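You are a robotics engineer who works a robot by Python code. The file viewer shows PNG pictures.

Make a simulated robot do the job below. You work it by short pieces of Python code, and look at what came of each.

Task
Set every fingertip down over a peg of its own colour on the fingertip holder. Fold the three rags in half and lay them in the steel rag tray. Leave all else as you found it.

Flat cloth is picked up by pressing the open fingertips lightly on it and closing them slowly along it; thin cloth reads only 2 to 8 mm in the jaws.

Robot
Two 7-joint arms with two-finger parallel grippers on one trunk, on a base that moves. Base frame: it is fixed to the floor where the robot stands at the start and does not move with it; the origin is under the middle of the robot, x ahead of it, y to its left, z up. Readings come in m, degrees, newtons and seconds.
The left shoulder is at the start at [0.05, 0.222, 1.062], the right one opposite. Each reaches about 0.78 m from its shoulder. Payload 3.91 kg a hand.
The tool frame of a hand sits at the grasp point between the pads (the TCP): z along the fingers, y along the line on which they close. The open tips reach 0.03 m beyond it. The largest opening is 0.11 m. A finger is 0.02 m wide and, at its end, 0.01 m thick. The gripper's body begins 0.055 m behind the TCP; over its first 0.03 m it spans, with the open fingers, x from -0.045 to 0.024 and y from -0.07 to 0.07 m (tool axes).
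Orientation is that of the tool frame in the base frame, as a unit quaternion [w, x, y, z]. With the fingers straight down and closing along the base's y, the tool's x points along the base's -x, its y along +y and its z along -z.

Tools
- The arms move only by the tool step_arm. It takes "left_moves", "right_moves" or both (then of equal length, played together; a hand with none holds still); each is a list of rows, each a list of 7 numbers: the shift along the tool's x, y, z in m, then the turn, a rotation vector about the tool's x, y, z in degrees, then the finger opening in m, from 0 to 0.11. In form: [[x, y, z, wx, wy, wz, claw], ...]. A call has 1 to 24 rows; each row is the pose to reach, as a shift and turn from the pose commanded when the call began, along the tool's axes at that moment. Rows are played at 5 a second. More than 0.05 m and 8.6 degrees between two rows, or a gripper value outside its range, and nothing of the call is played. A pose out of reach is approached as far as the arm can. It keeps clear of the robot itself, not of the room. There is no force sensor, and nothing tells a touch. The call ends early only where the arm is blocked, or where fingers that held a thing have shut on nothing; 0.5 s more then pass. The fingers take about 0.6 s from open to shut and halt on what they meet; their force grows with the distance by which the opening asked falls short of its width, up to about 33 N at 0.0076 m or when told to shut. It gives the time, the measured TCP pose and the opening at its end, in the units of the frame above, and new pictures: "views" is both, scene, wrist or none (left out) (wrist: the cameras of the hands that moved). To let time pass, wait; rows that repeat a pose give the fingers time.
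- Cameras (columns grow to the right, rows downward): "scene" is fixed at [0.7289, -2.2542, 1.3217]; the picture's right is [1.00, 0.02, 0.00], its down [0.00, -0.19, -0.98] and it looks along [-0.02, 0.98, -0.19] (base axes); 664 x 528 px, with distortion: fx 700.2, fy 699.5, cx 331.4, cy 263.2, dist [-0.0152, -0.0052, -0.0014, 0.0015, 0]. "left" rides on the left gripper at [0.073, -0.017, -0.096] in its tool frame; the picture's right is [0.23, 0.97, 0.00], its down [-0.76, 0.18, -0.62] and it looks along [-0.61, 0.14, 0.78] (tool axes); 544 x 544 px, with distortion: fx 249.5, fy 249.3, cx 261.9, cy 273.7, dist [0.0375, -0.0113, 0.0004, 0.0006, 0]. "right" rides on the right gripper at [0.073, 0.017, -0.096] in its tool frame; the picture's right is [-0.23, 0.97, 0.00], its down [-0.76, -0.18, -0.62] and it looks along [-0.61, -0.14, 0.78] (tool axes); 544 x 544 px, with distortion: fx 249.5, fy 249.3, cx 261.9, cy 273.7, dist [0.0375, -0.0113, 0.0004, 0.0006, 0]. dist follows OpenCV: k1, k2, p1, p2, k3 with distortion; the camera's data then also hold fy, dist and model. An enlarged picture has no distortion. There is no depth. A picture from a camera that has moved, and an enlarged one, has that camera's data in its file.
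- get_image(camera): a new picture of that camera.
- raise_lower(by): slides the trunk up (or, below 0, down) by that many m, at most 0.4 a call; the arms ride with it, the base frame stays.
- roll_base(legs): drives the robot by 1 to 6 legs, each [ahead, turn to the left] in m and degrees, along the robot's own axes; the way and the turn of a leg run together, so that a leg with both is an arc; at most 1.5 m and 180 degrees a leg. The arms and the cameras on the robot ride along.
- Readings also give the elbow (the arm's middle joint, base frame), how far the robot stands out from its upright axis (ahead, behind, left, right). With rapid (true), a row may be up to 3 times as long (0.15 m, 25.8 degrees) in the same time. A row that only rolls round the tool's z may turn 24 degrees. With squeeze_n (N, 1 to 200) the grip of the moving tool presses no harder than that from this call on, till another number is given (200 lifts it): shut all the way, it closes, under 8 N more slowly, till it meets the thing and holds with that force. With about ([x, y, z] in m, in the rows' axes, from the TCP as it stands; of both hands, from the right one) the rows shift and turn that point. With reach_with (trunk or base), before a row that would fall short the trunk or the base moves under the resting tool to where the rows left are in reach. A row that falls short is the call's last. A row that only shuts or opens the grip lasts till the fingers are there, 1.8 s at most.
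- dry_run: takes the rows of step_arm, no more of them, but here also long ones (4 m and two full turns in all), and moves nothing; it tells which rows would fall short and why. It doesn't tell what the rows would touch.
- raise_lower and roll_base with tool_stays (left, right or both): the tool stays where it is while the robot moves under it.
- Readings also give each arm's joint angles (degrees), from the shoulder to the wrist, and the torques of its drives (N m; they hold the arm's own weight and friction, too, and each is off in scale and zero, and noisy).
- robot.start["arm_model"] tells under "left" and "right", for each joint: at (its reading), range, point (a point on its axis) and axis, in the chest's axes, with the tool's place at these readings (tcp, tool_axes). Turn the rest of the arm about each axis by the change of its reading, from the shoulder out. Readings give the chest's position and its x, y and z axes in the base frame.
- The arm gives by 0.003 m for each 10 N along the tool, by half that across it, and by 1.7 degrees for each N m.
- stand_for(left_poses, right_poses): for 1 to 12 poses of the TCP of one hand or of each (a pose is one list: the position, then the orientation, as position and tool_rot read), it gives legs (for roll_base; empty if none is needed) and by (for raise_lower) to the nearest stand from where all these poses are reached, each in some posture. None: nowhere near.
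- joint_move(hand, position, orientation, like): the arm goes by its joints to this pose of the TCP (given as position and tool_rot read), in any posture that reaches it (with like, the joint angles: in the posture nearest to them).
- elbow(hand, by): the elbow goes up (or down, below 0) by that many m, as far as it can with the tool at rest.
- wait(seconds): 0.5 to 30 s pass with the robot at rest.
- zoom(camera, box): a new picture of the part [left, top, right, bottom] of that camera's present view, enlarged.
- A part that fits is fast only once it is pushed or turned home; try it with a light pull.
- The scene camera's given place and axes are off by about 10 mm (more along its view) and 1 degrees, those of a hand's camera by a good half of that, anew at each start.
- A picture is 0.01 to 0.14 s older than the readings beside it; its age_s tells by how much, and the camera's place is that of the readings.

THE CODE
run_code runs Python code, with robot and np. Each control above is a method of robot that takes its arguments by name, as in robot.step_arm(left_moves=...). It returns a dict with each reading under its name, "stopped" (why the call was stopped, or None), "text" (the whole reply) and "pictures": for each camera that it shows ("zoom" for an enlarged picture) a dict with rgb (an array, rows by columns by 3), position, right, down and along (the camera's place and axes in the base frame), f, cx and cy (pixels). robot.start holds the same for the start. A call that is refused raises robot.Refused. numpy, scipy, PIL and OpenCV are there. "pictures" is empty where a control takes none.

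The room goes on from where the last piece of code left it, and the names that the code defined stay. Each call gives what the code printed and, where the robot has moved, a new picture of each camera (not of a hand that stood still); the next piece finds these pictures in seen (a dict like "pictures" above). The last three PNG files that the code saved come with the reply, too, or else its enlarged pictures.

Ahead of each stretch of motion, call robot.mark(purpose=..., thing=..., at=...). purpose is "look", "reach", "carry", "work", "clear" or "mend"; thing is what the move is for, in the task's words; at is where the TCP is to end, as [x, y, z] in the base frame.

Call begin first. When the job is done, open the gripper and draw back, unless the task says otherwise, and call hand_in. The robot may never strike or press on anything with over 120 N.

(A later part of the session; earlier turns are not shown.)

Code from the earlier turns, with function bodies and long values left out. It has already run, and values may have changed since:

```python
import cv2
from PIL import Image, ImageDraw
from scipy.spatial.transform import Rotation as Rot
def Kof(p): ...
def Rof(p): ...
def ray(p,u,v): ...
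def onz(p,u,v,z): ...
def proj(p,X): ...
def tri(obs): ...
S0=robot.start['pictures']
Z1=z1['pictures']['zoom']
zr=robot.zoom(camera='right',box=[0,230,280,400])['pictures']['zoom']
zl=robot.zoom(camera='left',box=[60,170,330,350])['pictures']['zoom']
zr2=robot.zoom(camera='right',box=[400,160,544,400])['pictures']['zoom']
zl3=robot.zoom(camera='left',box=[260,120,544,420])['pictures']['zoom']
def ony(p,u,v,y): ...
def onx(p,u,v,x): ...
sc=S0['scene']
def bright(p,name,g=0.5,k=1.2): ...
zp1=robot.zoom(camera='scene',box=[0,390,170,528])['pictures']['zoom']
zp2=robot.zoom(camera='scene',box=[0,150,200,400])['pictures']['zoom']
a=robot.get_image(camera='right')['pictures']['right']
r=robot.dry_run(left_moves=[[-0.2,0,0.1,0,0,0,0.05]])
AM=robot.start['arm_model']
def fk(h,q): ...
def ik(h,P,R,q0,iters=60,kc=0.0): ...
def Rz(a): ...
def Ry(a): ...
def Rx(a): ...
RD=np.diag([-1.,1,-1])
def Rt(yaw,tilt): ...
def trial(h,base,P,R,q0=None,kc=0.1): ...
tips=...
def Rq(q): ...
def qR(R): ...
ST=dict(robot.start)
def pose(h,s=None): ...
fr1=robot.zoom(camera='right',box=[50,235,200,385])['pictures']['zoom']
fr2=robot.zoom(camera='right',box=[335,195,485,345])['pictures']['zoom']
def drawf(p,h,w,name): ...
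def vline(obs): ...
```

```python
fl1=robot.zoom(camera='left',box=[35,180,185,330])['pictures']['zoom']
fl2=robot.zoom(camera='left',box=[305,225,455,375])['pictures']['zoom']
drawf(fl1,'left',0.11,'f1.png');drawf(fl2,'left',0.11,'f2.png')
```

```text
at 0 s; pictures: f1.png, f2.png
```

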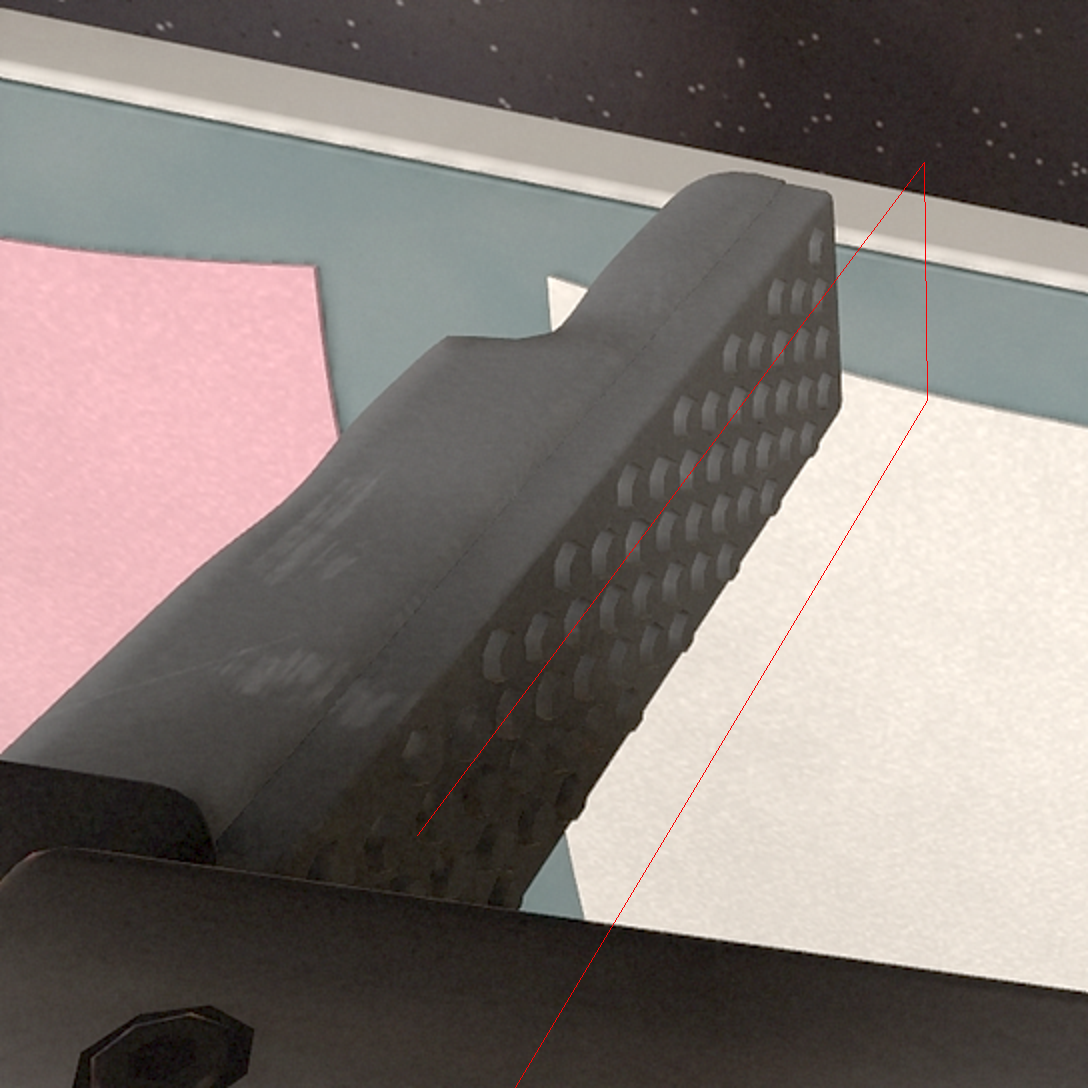

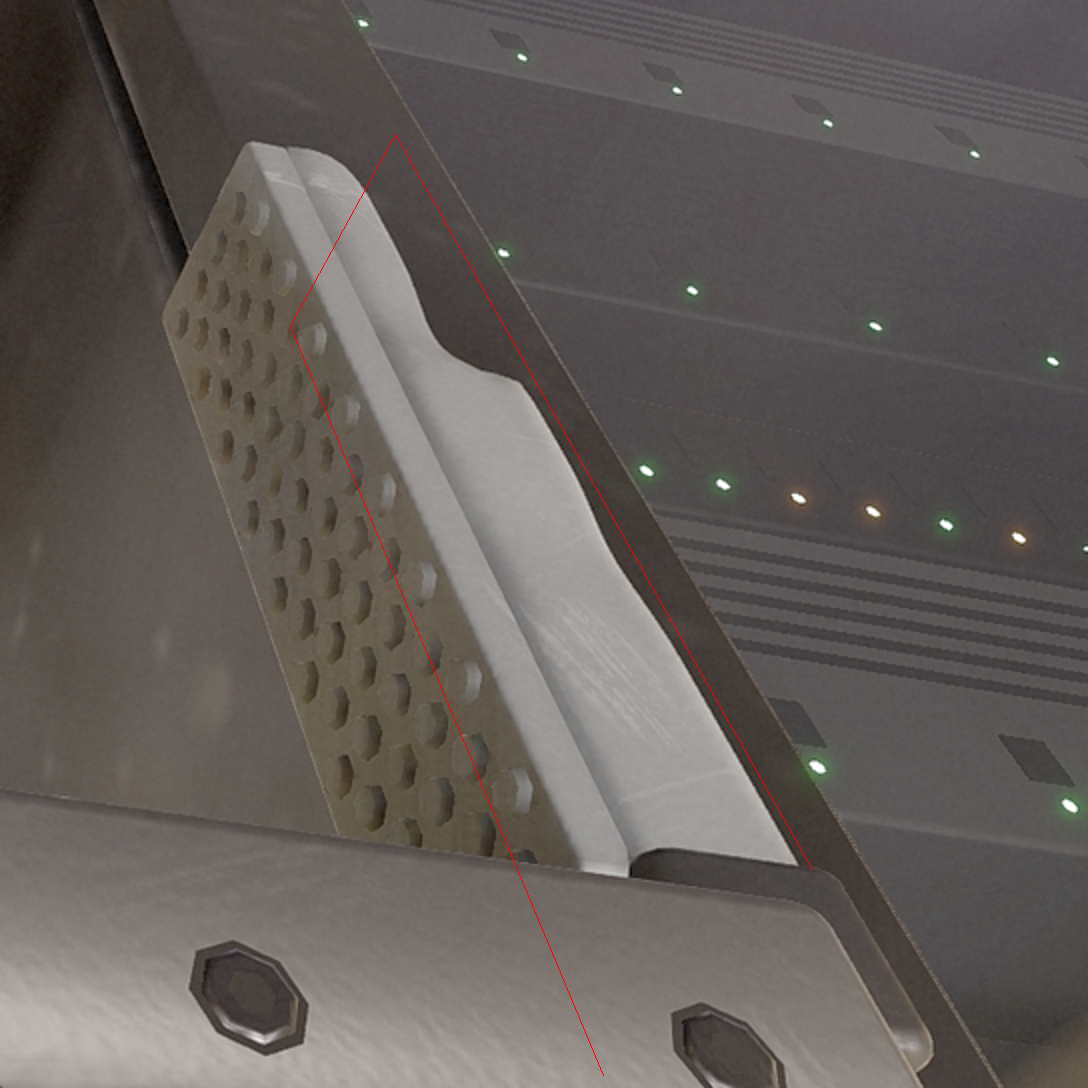

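```python
from scipy.optimize import least_squares
def fix(p,c):
    R=Rof(p);U,_,Vt=np.linalg.svd(R);R=U@Vt
    q=dict(p);q['position']=np.array(p['position'])+R.T@np.array(c[:3])
    R2=Rot.from_rotvec(c[3:6]).as_matrix()@R;q['right'],q['down'],q['along']=R2;return q
FOBS={'right':[(fr1,-1,[(769,126),(869,298)],[(290,950),(592,932)]),(fr2,1,[(127,130),(130,364)],[(622,905),(448,960)])],
      'left':[(fl1,-1,[(832,193),(843,412)],[(415,697),(522,908)]),(fl2,1,[(250,141),(161,318)],[(577,866),(338,833)])]}
def fres(h,c,hw=0.01,zt_=0.03,w=0.11):
    P,R=pose(h,robot.start);out=[]
    for p,s,cs,es in FOBS[h]:
        q=fix(p,c)
        for k,x in enumerate((hw,-hw)):
            a,b=proj(q,np.array([(x,s*w/2,zt_),(x,s*w/2,-0.03)])@R.T+P)*2+0.5
            out+=list((a-cs[k])/3.)
            t=(b-a)/np.linalg.norm(b-a);e=np.array(es[k])-a;out.append((t[0]*e[1]-t[1]*e[0])/5.)
    return np.array(out)
CAL={}
for h in('right','left'):
    s=least_squares(lambda c:np.r_[fres(h,c),c[:3]/0.005,c[3:]/0.01],np.zeros(6),x_scale=0.01)
    CAL[h]=s.x;print(h,s.x[:3]*1000,np.degrees(s.x[3:]),np.round(s.fun,1))
s=least_squares(lambda c:np.r_[fres('right',c[:6],*c[12:]),fres('left',c[6:12],*c[12:]),c[:3]/0.005,c[3:6]/0.01,c[6:9]/0.005,c[9:12]/0.01,(c[12:]-[0.01,0.03,0.11])/0.001],np.r_[np.zeros(12),0.01,0.03,0.11],x_scale=0.01)
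print(s.x*1000,np.round(s.fun,1))
R_=lambda p:fix(p,CAL['right']);L_=lambda p:fix(p,CAL['left'])
print('white c1',tri([(L_(zl),102,188),(R_(zr2),269,149)]))
print('pink c2',tri([(Z1,110,228),(L_(zl),35,184)]))
print('pink c1',tri([(Z1,81,280),(R_(zr),398,181)]))
print('green ball',tri([(Z1,146,252),(R_(zr),393,288)]))
print('corner near-right',tri([(Z1,15,374),(R_(zr),10,228)]))
print('corner near-left',tri([(Z1,112,177),(L_(zl),474,234)]))
print(vline([(L_(S0['left']),289,139),(R_(S0['right']),418,88)]))
```

```text
right [ 4.3136 -5.3551  0.1456] [ 0.0647 -0.535   0.5365] [-1.2 -2.5 -1.2  1.6  2.9  2.   0.6  0.3  0.4 -0.6 -0.9 -1.3  0.9 -1.1  0.   0.1 -0.9  0.9]
left [ 9.4947  0.0396 -6.9707] [ 0.092  -0.0038 -0.3519] [-0.  -1.   0.5  0.1  0.8 -0.2  0.1 -1.   0.7 -0.   1.1 -1.3  1.9  0.  -1.4  0.2 -0.  -0.6]
[  4.4436  -5.1358   0.696   -0.8733  -8.4486   9.4118   9.3288   0.2628  -6.4105  -0.4049  -0.8647  -6.4025   9.6414  30.0576 109.7035] [-0.6 -1.4 -0.8  1.   2.   0.8  0.6  1.4  0.1 -0.4 -2.1 -0.6 -0.   0.1  0.9 -0.1 -0.4 -1.  -0.3  0.   0.4  0.5  0.2 -0.4  0.9 -1.   0.1 -0.1 -0.8
  0.9  1.9  0.1 -1.3 -0.  -0.1 -0.6 -0.4  0.1 -0.3]
white c1 (array([0.4821, 0.0121, 0.8034]), [0.000399431592582829, 0.0003994315925826626])
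pink c2 (array([ 0.506 , -0.0419,  0.7915]), [0.007457907515869336, 0.007457907515869374])
pink c1 (array([ 0.5008, -0.2851,  0.7923]), [0.0033611807597626843, 0.0033611807597628074])
green ball (array([ 0.5758, -0.3106,  0.831 ]), [0.0022722476264236463, 0.0022722476264234667])
corner near-right (array([ 0.4772, -0.6146,  0.7919]), [0.0016445889912121746, 0.0016445889912121041])
corner near-left (array([0.4784, 0.2879, 0.7861]), [0.006885230581801087, 0.006885230581801019])
[0.444  0.3313]
at 0 s; pictures: none, as the robot has not moved
```

```python
from scipy.spatial.transform import Slerp
def upd(r):
    global ST
    ST={**ST,**{k:v for k,v in r.items() if k not in('pictures',)}};return r
def show(h=None):
    for a in([h] if h else['left','right']):
        print(a,ST[a+'_position'],ST[a+'_tool_rot'],'w',ST[a+'_width'],'q',ST[a+'_joint angles'],'elb',ST[a+'_elbow'])
    print('t',ST['time_s'],'base',ST['robot x, y, heading'],'chest',ST['chest position'],'stopped',ST['stopped'])
WID={'left':0.11,'right':0.11}
def dense(P0,R0,w0,wps,blend=0.04,n=60):
    # waypoints (P,R,w) -> dense path with rounded corners; returns P, R, w, waypoint parameter
    Ps=np.array([P0]+[np.array(w[0],float) for w in wps]);Rs=Rot.from_matrix([R0]+[w[1] for w in wps]);ws=[w0]+[w[2] for w in wps]
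    m=len(Ps)-1;ts=np.linspace(0,m,m*n+1)
    D=np.array([np.interp(ts,range(m+1),Ps[:,k]) for k in range(3)]).T
    for i in range(1,m):
        b=wps[i-1][3] if len(wps[i-1])>3 else blend
        la=np.linalg.norm(Ps[i]-Ps[i-1]);lb=np.linalg.norm(Ps[i+1]-Ps[i])
        if b<=0 or la<1e-5 or lb<1e-5: continue
        fa=min(b/la,0.5 if i>1 else 0.9);fb=min(b/lb,0.5 if i<m-1 else 0.9)
        i0=int(round((i-fa)*n));i1=int(round((i+fb)*n));A=D[i0].copy();B=D[i1].copy()
        for j in range(i0,i1+1):
            u=0.5*(j-i0)/max(i*n-i0,1) if j<=i*n else 0.5+0.5*(j-i*n)/max(i1-i*n,1)
            D[j]=(1-u)**2*A+2*u*(1-u)*Ps[i]+u*u*B
    return D,Slerp(range(m+1),Rs)(ts),np.interp(ts,range(m+1),ws),ts
def cost(D,RR,step,astep):
    d=np.linalg.norm(np.diff(D,axis=0),axis=1)/step;a=np.degrees((RR[:-1].inv()*RR[1:]).magnitude())/astep
    return np.maximum(np.maximum(d,a),1e-6)
def profile(total,head=(0.35,0.7),tail=(0.7,0.4,0.15)):
    for n in range(2,80):
        v=np.ones(n)
        for i,x in enumerate(head):
            if i<n:v[i]=min(v[i],x)
        for i,x in enumerate(tail[::-1]):
            if i<n:v[n-1-i]=min(v[n-1-i],x)
        if v.sum()>=total:break
    return np.cumsum(v)/v.sum()*total
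def mkrows(plans,step=0.042,astep=7.5,blend=0.04,head=(0.35,0.7),tail=(0.7,0.4,0.15),start=None):
    dd={};cs=[]
    for h,wps in plans.items():
        P0,R0=(start or {}).get(h,pose(h));dd[h]=(P0,R0)+dense(P0,R0,WID[h],wps,blend);cs.append(cost(dd[h][2],dd[h][3],step,astep))
    same=len(set(len(c) for c in cs))==1
    if same: cs=[np.max(cs,axis=0)]*len(cs)
    tot=max(c.sum() for c in cs);pr=profile(tot,head,tail)/tot;out={}
    for (h,(P0,R0,D,RR,W,ts)),c in zip(dd.items(),cs):
        s=np.r_[0,np.cumsum(c)]/c.sum();t=np.clip(np.interp(pr,s,ts),0,ts[-1]);Rr=Slerp(ts,RR)(t);rows=[]
        for k,tt in enumerate(t):
            P=np.array([np.interp(tt,ts,D[:,j]) for j in range(3)])
            rows.append([float(x) for x in np.r_[R0.T@(P-P0),Rot.from_matrix(R0.T@Rr[k].as_matrix()).as_rotvec(degrees=True),np.clip(np.interp(tt,ts,W),0,0.11)]])
        out[h+'_moves']=rows
    return out
def play(rows,**kw):
    r=upd(robot.step_arm(**rows,**kw))
    for k,v in rows.items(): WID[k[:-6]]=v[-1][6]
    if r['stopped']: print('STOPPED',r['text'])
    return r
def go(h,wps,dry=False,kw={},**k):
    rows=mkrows({h:wps},**k)
    if dry: print(len(rows[h+'_moves']),robot.dry_run(**rows)['text']);return
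    return play(rows,**kw)
ZT=0.80
Rg=Rt(0,25);G=np.array([0.575,-0.311,ZT+0.018])
pre=G-0.02*Rg[:,2]-0.065*Rg[:,2]
go('right',[(pre,Rg,0.05)],dry=True)
robot.mark(purpose='reach',thing='green fingertip',at=[float(x) for x in pre])
r=go('right',[(pre,Rg,0.05)]);show('right');print(pre)
A1=robot.get_image(camera='right')['pictures']['right']
```

```text
9 every row is in reach
right [0.5394, -0.3111, 0.8952] [0.215, -0.001, 0.977, 0.002] w 0.0517 q [98.3, 59.3, -100.0, 96.6, -101.8, 67.0, -139.7] elb [0.217, -0.468, 1.083]
t 2.3 base [0.0017, -0.0012, -0.0] chest [0.0, 0.0, 1.0621] stopped None
[ 0.5391 -0.311   0.895 ]
at 2 s; pictures: scene, right
```

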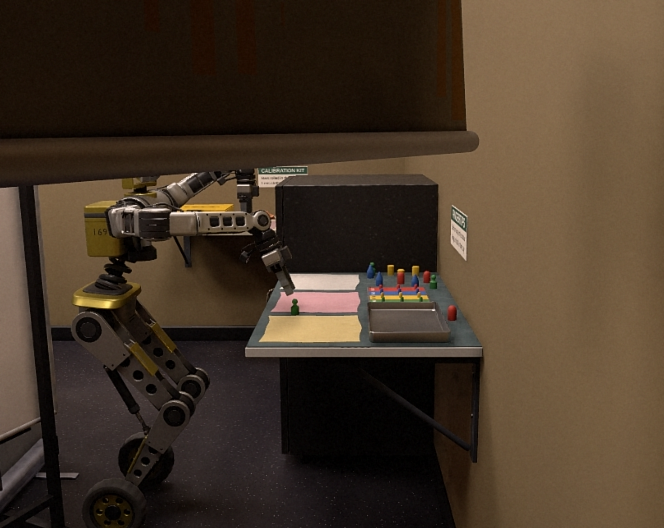

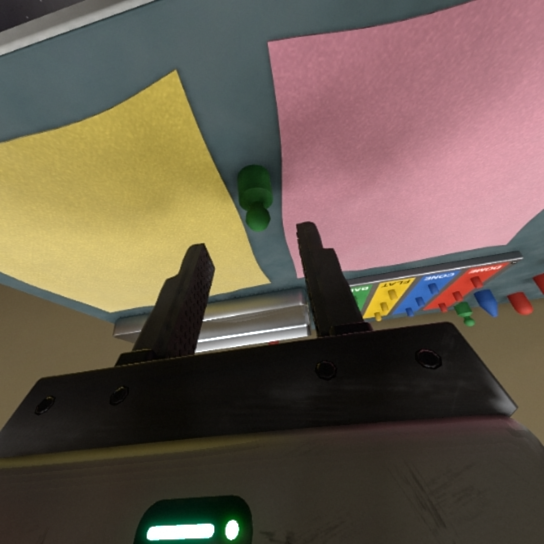

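```python
def zm(cam,box): return robot.zoom(camera=cam,box=[int(b) for b in box])['pictures']['zoom']
def save2(p,name,g=0.7,k=1.2,s=2):
    im=Image.fromarray(np.clip((p['rgb']/255.)**g*255*k,0,255).astype('uint8'));im=im.resize((im.width*s,im.height*s),Image.BICUBIC);im.save(name);return im
a1=zm('right',[210,152,300,242]);save2(a1,'a1.png')
a2=zm('right',[160,0,290,130]);save2(a2,'a2.png')
a3=zm('scene',[240,225,350,335]);save2(a3,'a3.png')
print('pink c1',tri([(R_(A1),268,41),(R_(zr),398,181)]))
print('yellow c2',tri([(R_(A1),176,69),(R_(zr),342,191)]))
print('ball',tri([(R_(A1),258,218),(R_(zr),393,288)]))
```

```text
pink c1 (array([ 0.4914, -0.2833,  0.7979]), [0.0015001920716267503, 0.001500192071626786])
yellow c2 (array([ 0.4915, -0.3289,  0.7981]), [0.0017540486203973759, 0.0017540486203975144])
ball (array([ 0.5697, -0.3088,  0.8329]), [0.000550114132780078, 0.0005501141327799073])
at 2 s; pictures: a1.png, a2.png, a3.png
```

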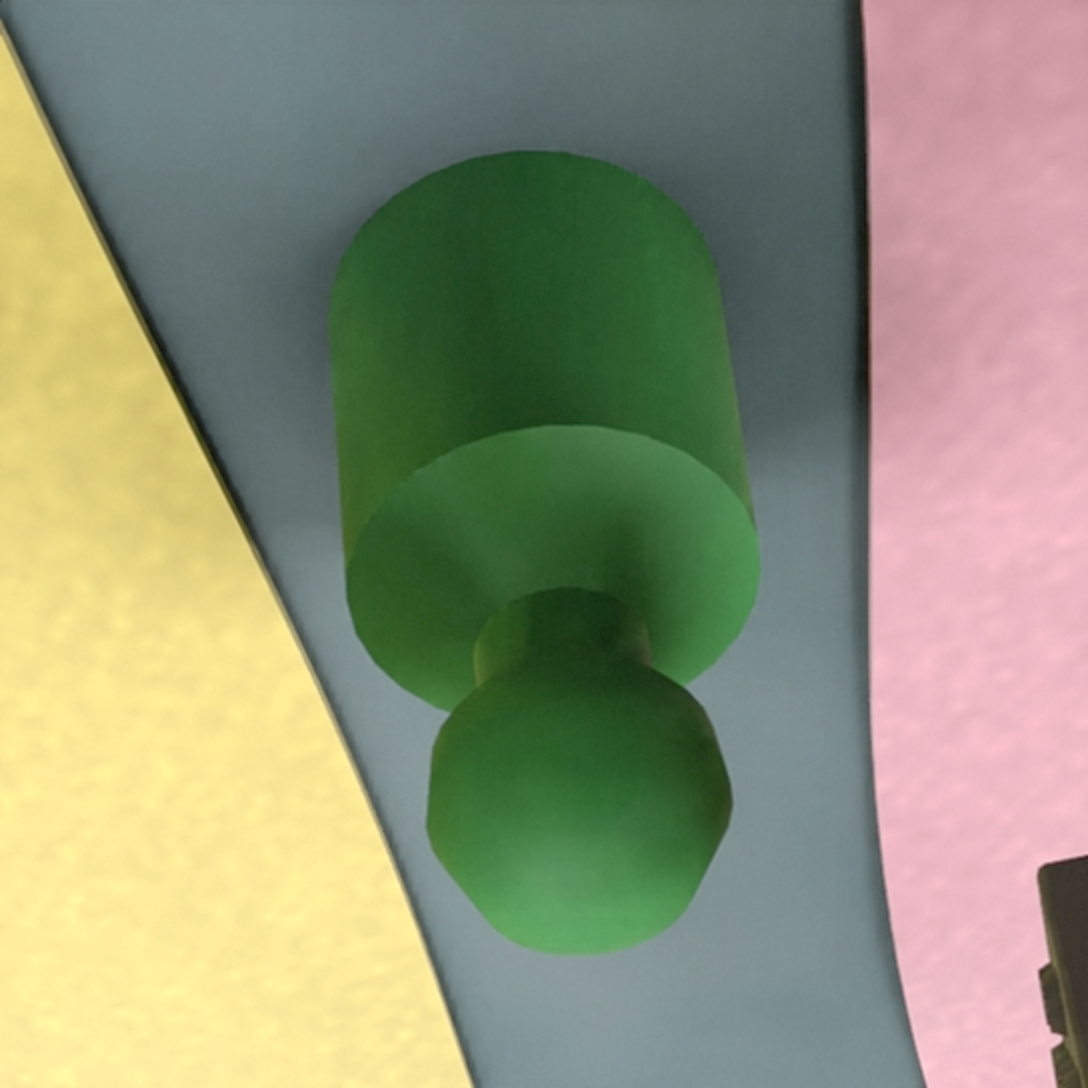

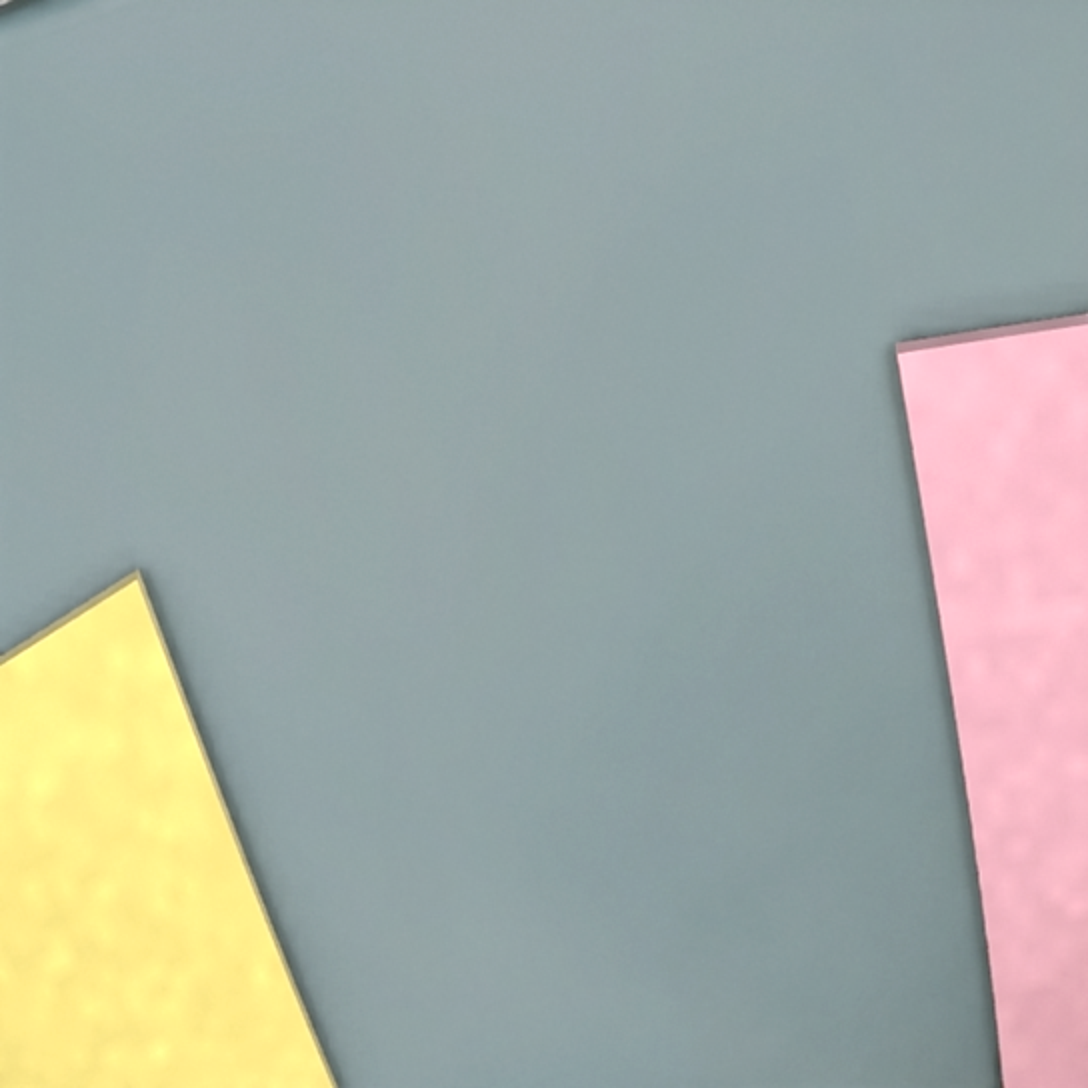

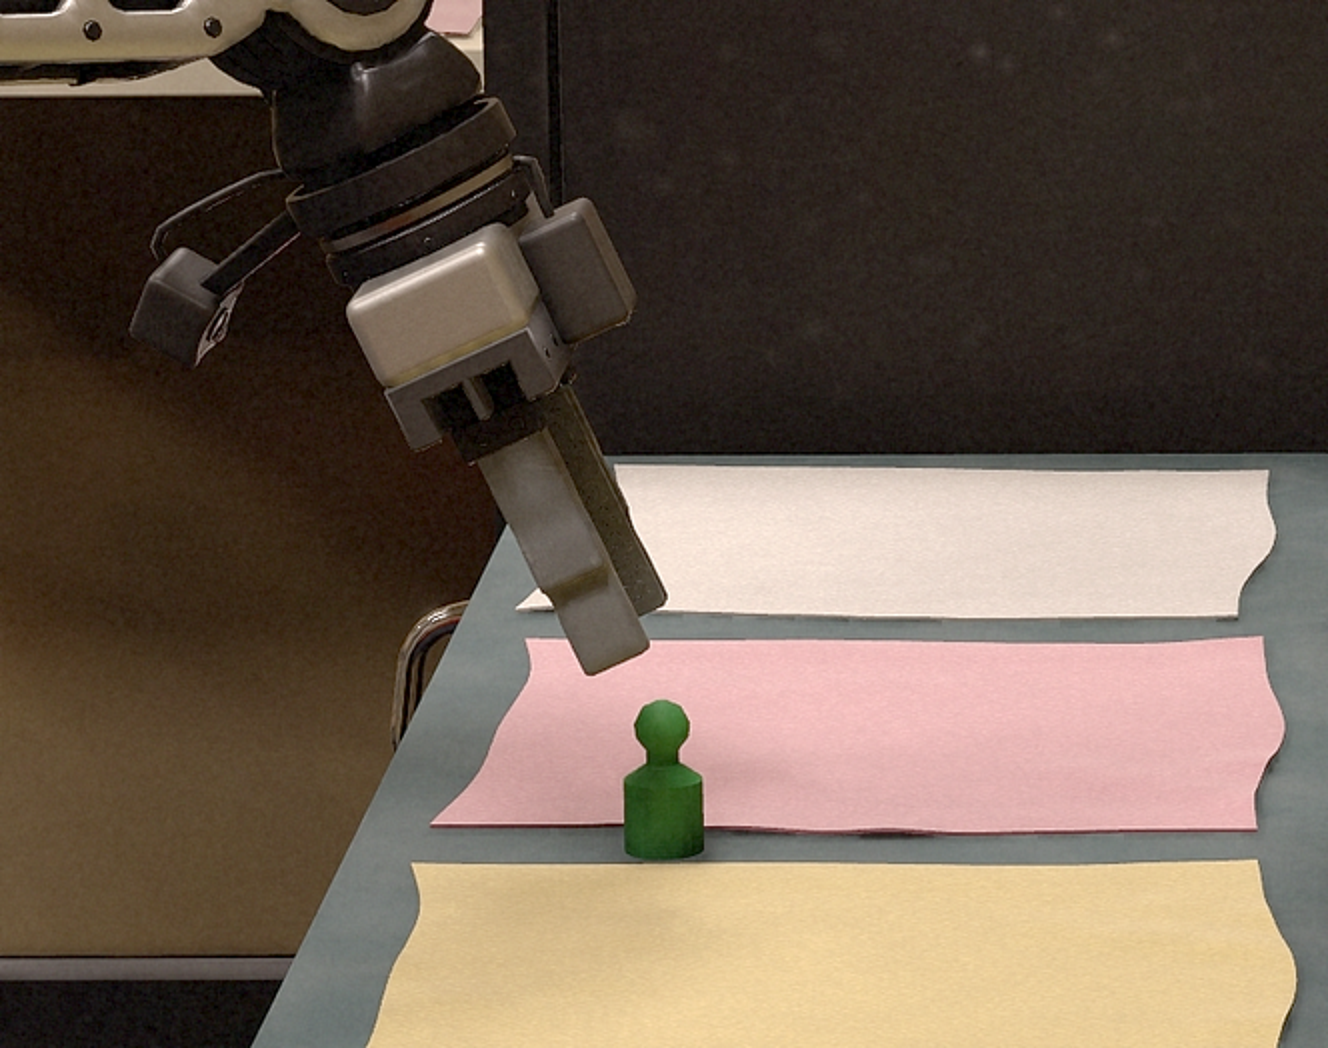

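```python
def prof(pts,dz=0.00025):
    pts=np.array(pts,float)/1000;z=np.unique(np.r_[np.arange(pts[0,0],pts[-1,0],dz),pts[:,0]]);return z,np.interp(z,pts[:,0],pts[:,1])
PROF={'green':prof([(0,12),(22,12),(26.5,4.7),(31,4.7),(32.5,6),(35,7.5),(38,8),(41,7.4),(44,5),(46,0.5)]),
      'yellow':prof([(0,12),(33,12),(34,11)]),
      'blue':prof([(0,12),(22,12),(45,2.5),(46,1.5)]),
      'red':prof([(0,12),(28,12),(32.6,11.1),(36.5,8.5),(39.1,4.6),(40,0.3)])}
def cmask(rgb,col):
    a=cv2.GaussianBlur(rgb.astype(np.float32),(0,0),1.0)+2;r,g,b=a[...,0],a[...,1],a[...,2]
    if col=='green': return (g-np.maximum(r,b))/g
    if col=='red': return (r-np.maximum(g,b))/r
    if col=='blue': return (b-np.maximum(r,g))/b
    if col=='yellow': return (np.minimum(r*0.9,g*1.2)-b*1.2)/np.maximum(r,g)
THR=dict(green=0.17,red=0.42,blue=0.27,yellow=0.35)
def contour(p,col,seed=None,thr=None):
    m=(cmask(p['rgb'],col)>(thr or THR[col])).astype('uint8');m=cv2.morphologyEx(m,cv2.MORPH_OPEN,np.ones((3,3),'uint8'))
    cs,_=cv2.findContours(m,cv2.RETR_EXTERNAL,cv2.CHAIN_APPROX_NONE)
    cs=[c for c in cs if len(c)>30]
    c=max(cs,key=cv2.contourArea) if seed is None else max(cs,key=lambda c:cv2.pointPolygonTest(c,(float(seed[0]),float(seed[1])),True))
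    c=c[:,0,:].astype(float);H,W=m.shape
    t=np.roll(c,-3,0)-np.roll(c,3,0);t/=np.linalg.norm(t,axis=1)[:,None]+1e-9;c=c+0.5*np.c_[-t[:,1],t[:,0]]
    c=c[(c[:,0]>2)&(c[:,1]>2)&(c[:,0]<W-3)&(c[:,1]<H-3)]
    return c[::max(1,len(c)//150)]
def rays(p,uv):
    n=np.c_[(uv[:,0]-p['cx'])/p['f'],(uv[:,1]-p['cy'])/p.get('fy',p['f']),np.ones(len(uv))]
    if 'dist' in p: n[:,:2]=cv2.undistortPoints(uv[:,None,:].astype(float),Kof(p),np.array(p['dist'],float))[:,0]
    d=n@Rof(p);return np.array(p['position']),d/np.linalg.norm(d,axis=1)[:,None]
def sil(p,uv,X,pr,Rb=None):
    o,d=rays(p,uv);o=o-X
    if Rb is not None: o=Rb.T@o;d=d@Rb
    z,rr=pr;t=(z[None,:]-o[2])/d[:,2:3];ex=o[0]+t*d[:,0:1];ey=o[1]+t*d[:,1:2];dist=np.hypot(ex,ey)
    f=dist-rr[None,:];i=f.argmin(1);k=np.arange(len(i))
    nx,ny=ex[k,i]/(dist[k,i]+1e-9),ey[k,i]/(dist[k,i]+1e-9)
    return f[k,i]*np.abs(d[:,2])/np.sqrt(d[:,2]**2+(nx*d[:,0]+ny*d[:,1])**2)
def overlay(p,uv,X,pr,name=None,Rb=np.eye(3),zs=None):
    im=Image.fromarray(np.clip((p['rgb']/255.)**0.7*255*1.2,0,255).astype('uint8'));d=ImageDraw.Draw(im);th=np.linspace(0,2*np.pi,50)
    for i in (zs or [0,len(pr[0])//2-4,len(pr[0])-5]):
        z,rr=pr[0][i],pr[1][i];q=proj(p,np.c_[rr*np.cos(th),rr*np.sin(th),z+0*th]@Rb.T+X);d.line([tuple(a) for a in q],fill=(255,255,255))
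    if uv is not None:
        e=sil(p,uv,X,pr,Rb)
        for (u,v),ee in zip(uv,e): d.ellipse([u-1,v-1,u+1,v+1],fill=(0,255,255) if abs(ee)<0.0004 else (255,0,255))
    if name: im.save(name)
    return im
c1=contour(a1,'green');c0=contour(zr,'green',seed=(398,262))
s=least_squares(lambda X:sil(R_(a1),c1,X,PROF['green'])/0.0003,[0.57,-0.309,0.797],loss='cauchy',x_scale=0.001);print('single',s.x,np.median(abs(s.fun)))
overlay(R_(a1),c1,s.x,PROF['green'],'o1.png')
s=least_squares(lambda X:np.r_[sil(R_(a1),c1,X,PROF['green'])/0.0003,sil(R_(zr),c0,X,PROF['green'])/0.001],[0.57,-0.309,0.797],loss='cauchy',x_scale=0.001);print('both',s.x,np.median(abs(s.fun)))
print('pink c1',tri([(R_(a2),898/2,352/2),(R_(zr),398,181)]),'yel',tri([(R_(a2),138/2,580/2),(R_(zr),342,191)]))
P,R=pose('right');print('tip true',P+0.03*R[:,2]-0.031*R[:,1],'scene says',ony(a3,619/2,660/2,-0.342),'green base by scene',ony(a3,664/2,850/2,-0.309))
```

```text
single [ 0.5617 -0.3078  0.802 ] 0.2301975512447837
both [ 0.5625 -0.3079  0.8012] 1.1339679372007514
pink c1 (array([ 0.4919, -0.2836,  0.7972]), [0.0014528283869609535, 0.001452828386960998]) yel (array([ 0.492 , -0.3293,  0.7974]), [0.0016927866014444218, 0.00169278660144458])
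tip true [ 0.5521 -0.342   0.8679] scene says [ 0.567  -0.342   0.8609] green base by scene [ 0.5771 -0.309   0.7939]
at 2 s; pictures: o1.png
```

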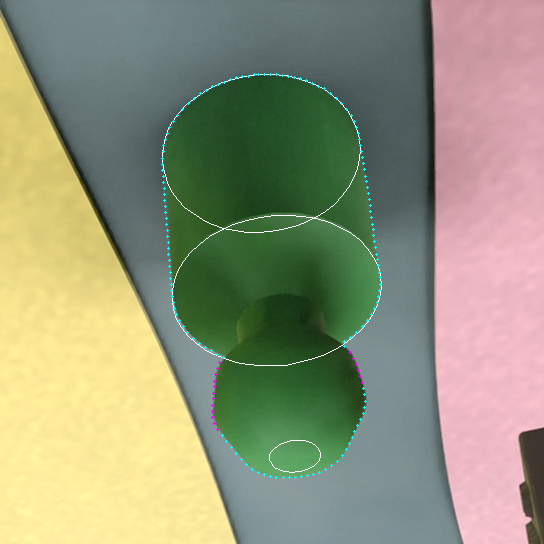

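```python
ZT=0.801
def tcp_for(B,R,hg=0.017,zz=0.021): return np.array(B,float)+[0,0,hg]-zz*R[:,2]
def L3(a): return [round(float(x),4) for x in a]
def grasp(h,T,R,w,sq=15,via=(),**k):
    rows=mkrows({h:list(via)+[(T,R,w)]},**{'step':0.03,**k});m=rows[h+'_moves']
    m.append(m[-1][:6]+[0.0]);return play(rows,squeeze_n=sq)
Bg=np.array([0.562,-0.3078,ZT]);T=tcp_for(Bg,Rg)
robot.mark(purpose='reach',thing='green fingertip',at=L3(T))
r=grasp('right',T,Rg,0.046);show('right');print(T)
A2=robot.get_image(camera='right')['pictures']['right']
def zat(cam,X,half=45,pic=None):
    pic=pic or robot.get_image(camera=cam)['pictures'][cam]
    u,v=proj(fix(pic,CAL[cam]) if cam in CAL else pic,X);W=pic['rgb'].shape[1];H=pic['rgb'].shape[0]
    u=np.clip(u,half,W-half);v=np.clip(v,half,H-half)
    return zm(cam,[round(u-half),round(v-half),round(u-half)+2*half,round(v-half)+2*half])
b1_=zat('right',Bg+[0,0,0.022],55,A2)
c2=contour(b1_,'green')
s=least_squares(lambda X:sil(R_(b1_),c2,X,PROF['green'])/0.0003,Bg,loss='cauchy',x_scale=0.001);print('single',s.x,np.median(abs(s.fun)))
overlay(R_(b1_),c2,s.x,PROF['green'],'o1.png')
b2_=zm('right',[160,0,330,170]);save2(b2_,'a2.png')
```

```text
right [0.5534, -0.3078, 0.8368] [0.217, 0.002, 0.976, -0.003] w 0.0231 q [91.4, 56.0, -101.9, 92.4, -107.0, 60.0, -137.2] elb [0.233, -0.458, 1.062]
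t 5.3 base [0.0017, -0.0012, -0.0] chest [0.0, 0.0, 1.0621] stopped None
[ 0.5531 -0.3078  0.837 ]
single [ 0.5611 -0.3084  0.8013] 0.4951152932305185
at 5 s; pictures: scene, right, o1.png, a2.png
```

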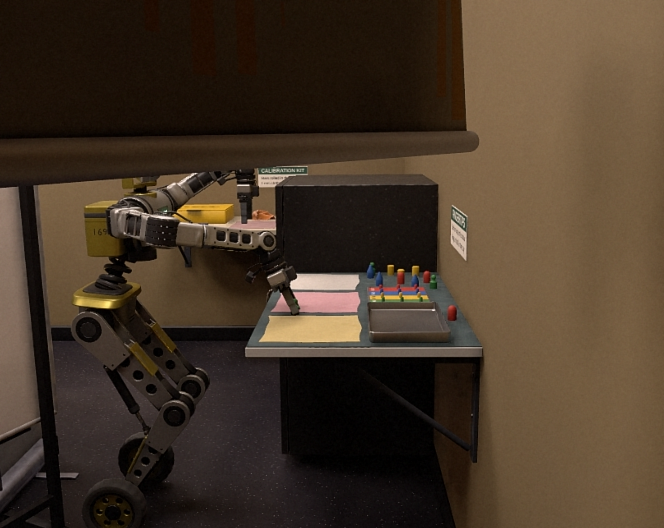

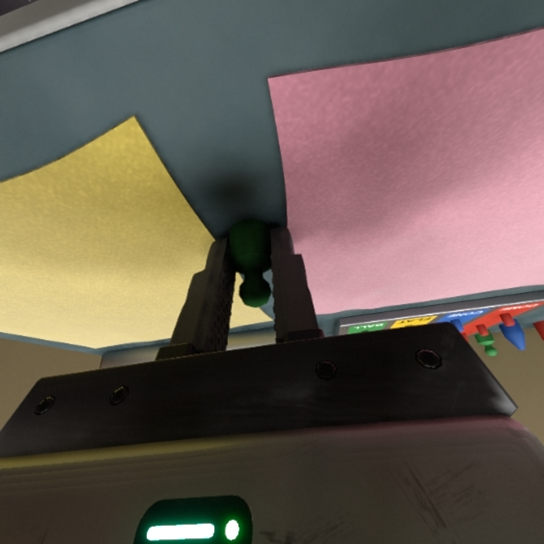

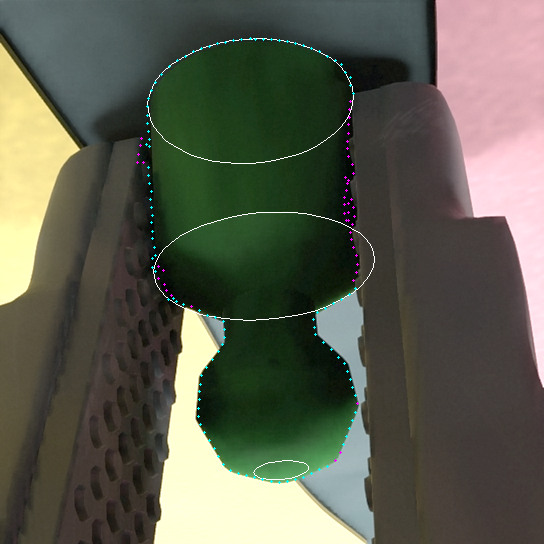

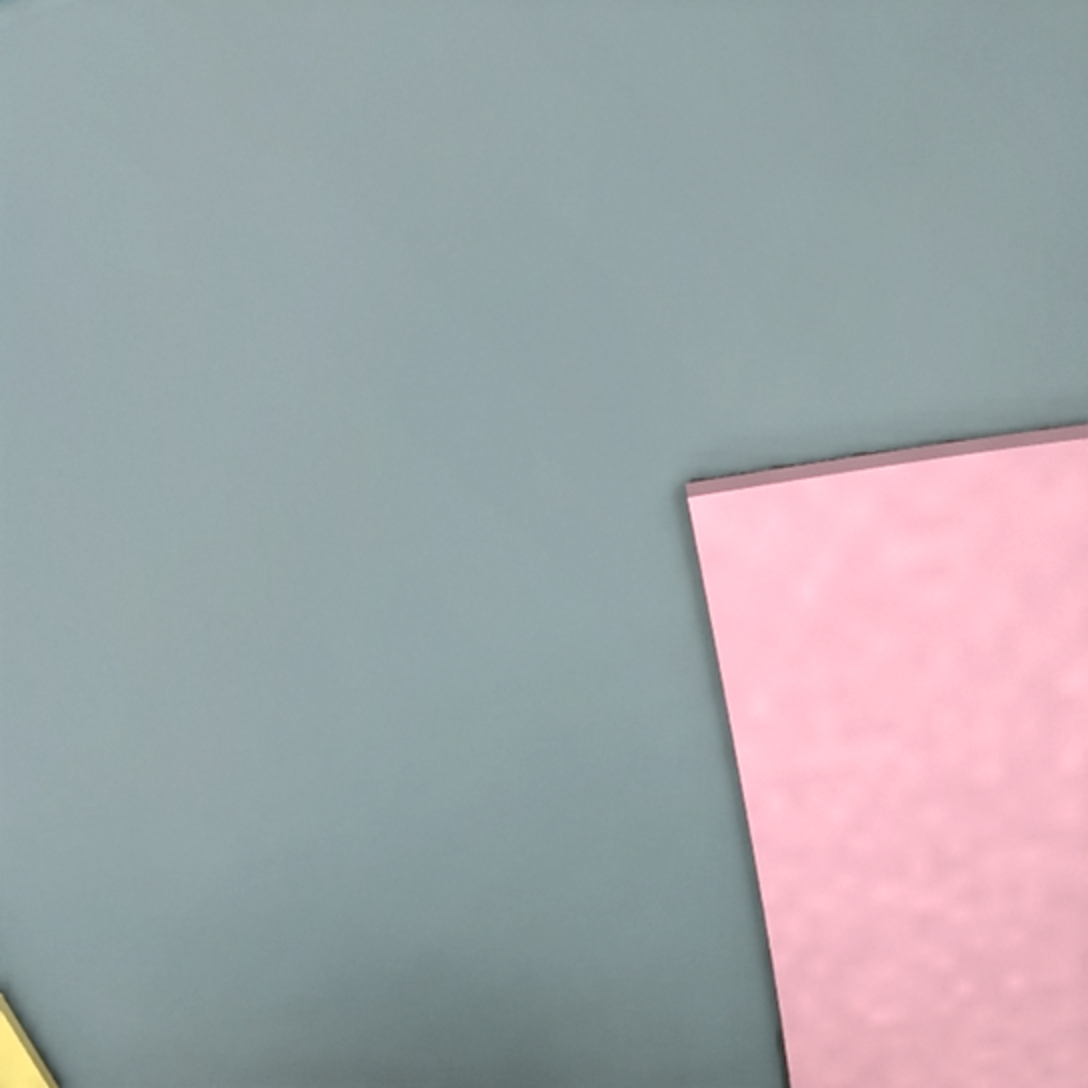

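```python
P,R=pose('right');HOLD={'right':(R.T@(s.x-P),R.T@np.eye(3))};print(HOLD['right'][0])
zf=zm('scene',[0,470,110,528]);save2(zf,'a1.png',0.45,1.3)
print('pink c1',tri([(R_(a2),898/2,352/2),(R_(b2_),688/2,497/2)]),tri([(R_(a2),898/2,352/2),(R_(b2_),688/2,497/2),(R_(zr),398,181)]))
for uv in[(0,52),(60,24),(100,7)]: print(onz(R_(A2),*uv,ZT))
for uv in[(10,228),(200,186),(540,122)]: print(onz(R_(zr),*uv,ZT))
print(onz(L_(zl),474,234,ZT),onz(L_(zl),2,140,ZT))
```

```text
[ 0.008  -0.0004  0.0355]
pink c1 (array([ 0.49  , -0.2846,  0.7986]), [0.00011148926800408624, 0.00011148926800409989]) (array([ 0.4919, -0.284 ,  0.7964]), [0.0009926806457897569, 0.0009784015958096146, 0.0019415243693161302])
[ 0.4663 -0.3516  0.801 ]
[ 0.4652 -0.3324  0.801 ]
[ 0.4648 -0.321   0.801 ]
[ 0.4697 -0.6005  0.801 ]
[ 0.4636 -0.4276  0.801 ]
[ 0.4631 -0.1694  0.801 ]
[0.4623 0.2812 0.801 ] [ 0.4617 -0.0494  0.801 ]
at 5 s; pictures: a1.png
```

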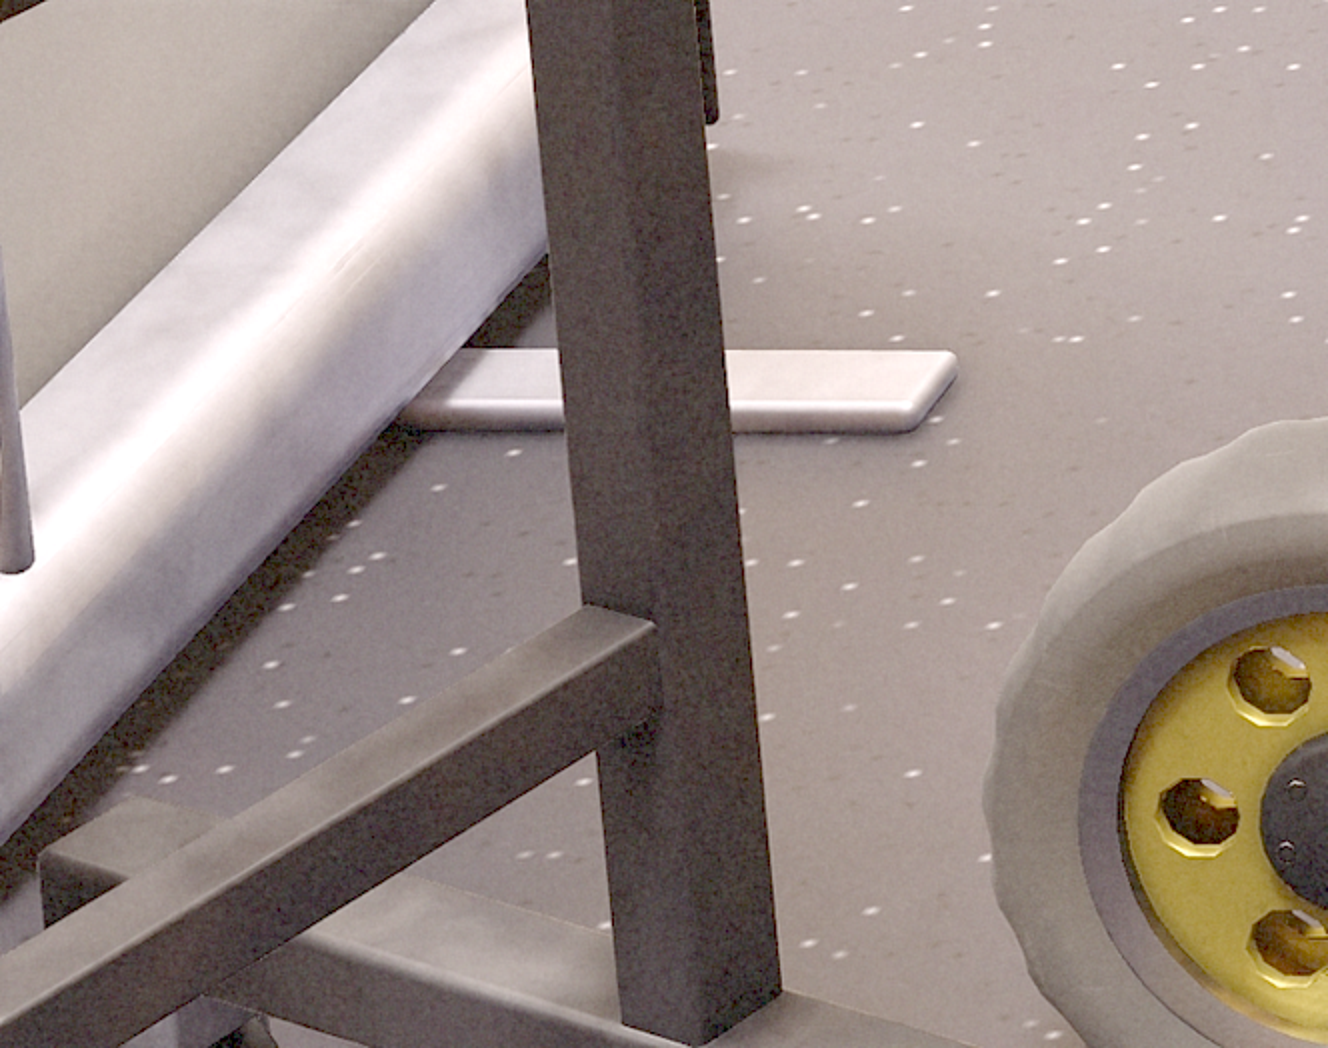

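```python
for z in(0.09,0.11,0.13):
    a=onz(zf,350,505,z);b=onz(zf,42,412,z);print(z,a,b,2*a-b)
def simlegs(legs,s0=(0,0,0),n=25):
    x,y,h=s0;out=[(x,y,h)]
    for d,t in legs:
        for i in range(n):
            hm=np.radians(h+t/n/2);x+=d/n*np.cos(hm);y+=d/n*np.sin(hm);h+=t/n;out.append((x,y,h))
    return np.array(out)
def bodypts(path,loc):
    loc=np.array(loc);c,s_=np.cos(np.radians(path[:,2:3])),np.sin(np.radians(path[:,2:3]))
    return np.stack([path[:,0:1]+c*loc[:,0]-s_*loc[:,1],path[:,1:2]+s_*loc[:,0]+c*loc[:,1]],-1).reshape(-1,2)
def clear(path):
    tb=0.464-bodypts(path,[(0.06,0.14),(0.06,-0.14),(0.03,0.2),(0.03,-0.2),(-0.12,0.2),(-0.12,-0.2)])[:,0].max()
    w=bodypts(path,[(0.1,-0.215),(0.05,-0.215),(0,-0.215),(-0.1,-0.215),(0.1,-0.15)])
    a=np.array([-0.18,-0.30]);b=np.array([0.02,-0.385]);t=np.clip((w-a)@(b-a)/((b-a)@(b-a)),0,1)
    ft=np.linalg.norm(w-a-t[:,None]*(b-a),axis=1).min()-0.025
    k=bodypts(path,[(0.27,0.2),(0.1,0.22),(0.40,0.27),(0.27,0.22)]);rk=np.hypot(np.maximum(0.41-k[:,0],0),np.maximum(0.32-k[:,1],0)).min()
    el=bodypts(path,[(0.24,-0.47)]);wb=np.hypot(el[:,0]+0.2,np.maximum(el[:,1]+0.3,0)).min()-0.06
    return np.round([tb,ft,rk,wb],3)
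from scipy.optimize import fsolve
for a0 in(0.0,0.04,0.08):
  for th in(55,65,75):
    for R2 in(0.12,0.16):
        def mk(v): return ([[a0,0]] if a0 else [])+[[v[0],-th],[v[1],0],[R2*np.radians(th),th]]
        v=fsolve(lambda v:simlegs(mk(v))[-1,:2]-[0.35,-0.26],[0.2,0.1])
        print(a0,th,R2,v,clear(simlegs(mk(v))))
```

```text
0.09 [-0.1775 -0.2925  0.09  ] [-0.383  -0.2074  0.09  ] [ 0.028  -0.3777  0.09  ]
0.11 [-0.1628 -0.3244  0.11  ] [-0.365  -0.2406  0.11  ] [ 0.0393 -0.4082  0.11  ]
0.13 [-0.1481 -0.3562  0.13  ] [-0.3469 -0.2738  0.13  ] [ 0.0507 -0.4386  0.13  ]
0.0 55 0.12 [0.1945 0.1495] [0.031 0.037 0.051 0.059]
0.0 55 0.16 [0.1561 0.1495] [0.054 0.023 0.051 0.026]
0.0 65 0.12 [0.2712 0.0581] [0.029 0.036 0.051 0.032]
0.0 65 0.16 [0.2258 0.0581] [ 0.054  0.023  0.051 -0.004]
0.0 75 0.12 [ 0.3211 -0.0112] [ 0.026  0.037  0.051 -0.018]
0.0 75 0.16 [ 0.2687 -0.0112] [ 0.054  0.024  0.051 -0.056]
0.04 55 0.12 [0.1207 0.1895] [0.031 0.037 0.05  0.036]
0.04 55 0.16 [0.0823 0.1895] [0.054 0.023 0.05  0.003]
0.04 65 0.12 [0.2    0.0981] [0.029 0.036 0.05  0.015]
0.04 65 0.16 [0.1546 0.0981] [ 0.054  0.023  0.05  -0.021]
0.04 75 0.12 [0.2529 0.0288] [ 0.029  0.037  0.05  -0.025]
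0.04 75 0.16 [0.2005 0.0288] [ 0.054  0.024  0.05  -0.06 ]
0.08 55 0.12 [0.047  0.2295] [0.031 0.037 0.05  0.013]
0.08 55 0.16 [0.0086 0.2295] [ 0.054  0.023  0.05  -0.02 ]
0.08 65 0.12 [0.1287 0.1381] [ 0.029  0.036  0.05  -0.002]
0.08 65 0.16 [0.0834 0.1381] [ 0.054  0.023  0.05  -0.038]
0.08 75 0.12 [0.1846 0.0688] [ 0.029  0.037  0.05  -0.036]
0.08 75 0.16 [0.1323 0.0688] [ 0.054  0.024  0.05  -0.06 ]
at 5 s; pictures: none, as the robot has not moved
```

```python
for th in(42,45,48,52):
    for R2 in(0.10,0.13,0.16):
        def mk(v): return [[v[0],-th],[v[1],0],[R2*np.radians(th),th]]
        v=fsolve(lambda v:simlegs(mk(v))[-1,:2]-[0.35,-0.255],[0.2,0.1])
        print(th,R2,v,clear(simlegs(mk(v))))
```

```text
42 0.1 [0.0542 0.3143] [0.025 0.047 0.051 0.053]
42 0.13 [0.0323 0.3143] [0.045 0.036 0.051 0.033]
42 0.16 [0.0103 0.3143] [0.054 0.026 0.051 0.013]
45 0.1 [0.1016 0.2656] [0.022 0.047 0.051 0.069]
45 0.13 [0.078  0.2656] [0.043 0.036 0.051 0.048]
45 0.16 [0.0545 0.2656] [0.054 0.026 0.051 0.026]
48 0.1 [0.1428 0.2227] [0.02  0.047 0.051 0.078]
48 0.13 [0.1176 0.2227] [0.042 0.036 0.051 0.056]
48 0.16 [0.0925 0.2227] [0.054 0.027 0.051 0.033]
52 0.1 [0.1898 0.1728] [0.017 0.047 0.051 0.082]
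52 0.13 [0.1626 0.1728] [0.04  0.036 0.051 0.059]
52 0.16 [0.1353 0.1728] [0.054 0.026 0.051 0.035]
at 5 s; pictures: none, as the robot has not moved
```

```python
robot.mark(purpose='carry',thing='green fingertip',at=[0.9,-0.56,0.91])
upd(robot.raise_lower(by=0.07));show()
r=upd(robot.roll_base(legs=[[0.118,-48],[0.218,0]]));show();print(r['text'])
print(simlegs([[0.118,-48],[0.218,0]])[-1])
```

```text
left [0.3548, 0.1926, 1.1037] [-0.001, 0.0, 1.0, 0.0] w 0.11 q [126.5, 51.0, -100.4, 115.6, -61.6, 96.8, -115.9] elb [0.215, 0.441, 1.25]
right [0.5535, -0.3081, 0.9066] [0.217, 0.002, 0.976, -0.003] w 0.0229 q [92.1, 55.9, -103.0, 92.4, -106.7, 59.4, -137.1] elb [0.233, -0.458, 1.135]
t 6.8 base [0.0017, -0.0012, -0.0] chest [0.0001, -0.0, 1.1326] stopped None
left [0.5342, -0.2317, 1.104] [0.0, 0.404, 0.915, 0.0] w 0.11 q [126.5, 51.1, -100.3, 115.6, -61.6, 96.9, -115.9] elb [0.624, 0.039, 1.25]
right [0.298, -0.7161, 0.9072] [0.198, 0.397, 0.892, -0.091] w 0.0229 q [92.1, 55.9, -102.9, 92.4, -106.6, 59.6, -137.1] elb [-0.028, -0.58, 1.135]
t 13.3 base [0.1512, -0.1, -47.8] chest [0.1527, -0.0997, 1.1325] stopped stopped in leg 2: the robot was blocked (the scanner: something stands in the base's way); the commanded pose is now the measured one
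time_s: 13.3
left_position: [0.5342, -0.2317, 1.104]
left_tool_rot: [0.0, 0.404, 0.915, 0.0]
left_width: 0.11
left_joint angles: [126.5, 51.1, -100.3, 115.6, -61.6, 96.9, -115.9]
left_joint torques: [9.43, -2.53, 4.56, -2.24, 0.08, -0.02, 0.11]
left_elbow: [0.624, 0.039, 1.25]
right_position: [0.298, -0.7161, 0.9072]
right_tool_rot: [0.198, 0.397, 0.892, -0.091]
right_width: 0.0229
right_joint angles: [92.1, 55.9, -102.9, 92.4, -106.6, 59.6, -137.1]
right_joint torques: [12.74, -0.88, 5.16, -0.49, -0.44, -0.25, -0.1]
right_elbow: [-0.028, -0.58, 1.135]
trunk travel left (down, up): [-0.375, 0.108]
robot x, y, heading: [0.1512, -0.1, -47.8]
stands out: [0.58, 0.29, 0.5, 0.52]
chest position: [0.1527, -0.0997, 1.1325]
chest axes: [[0.6737, -0.739, 0.0], [0.739, 0.6737, 0.0], [0.0, 0.0, 1.0]]
stopped in leg 2: the robot was blocked (the scanner: something stands in the base's way); the commanded pose is now the measured one
[  0.2505  -0.2086 -48.    ]
at 13 s; pictures: scene, right, left
```

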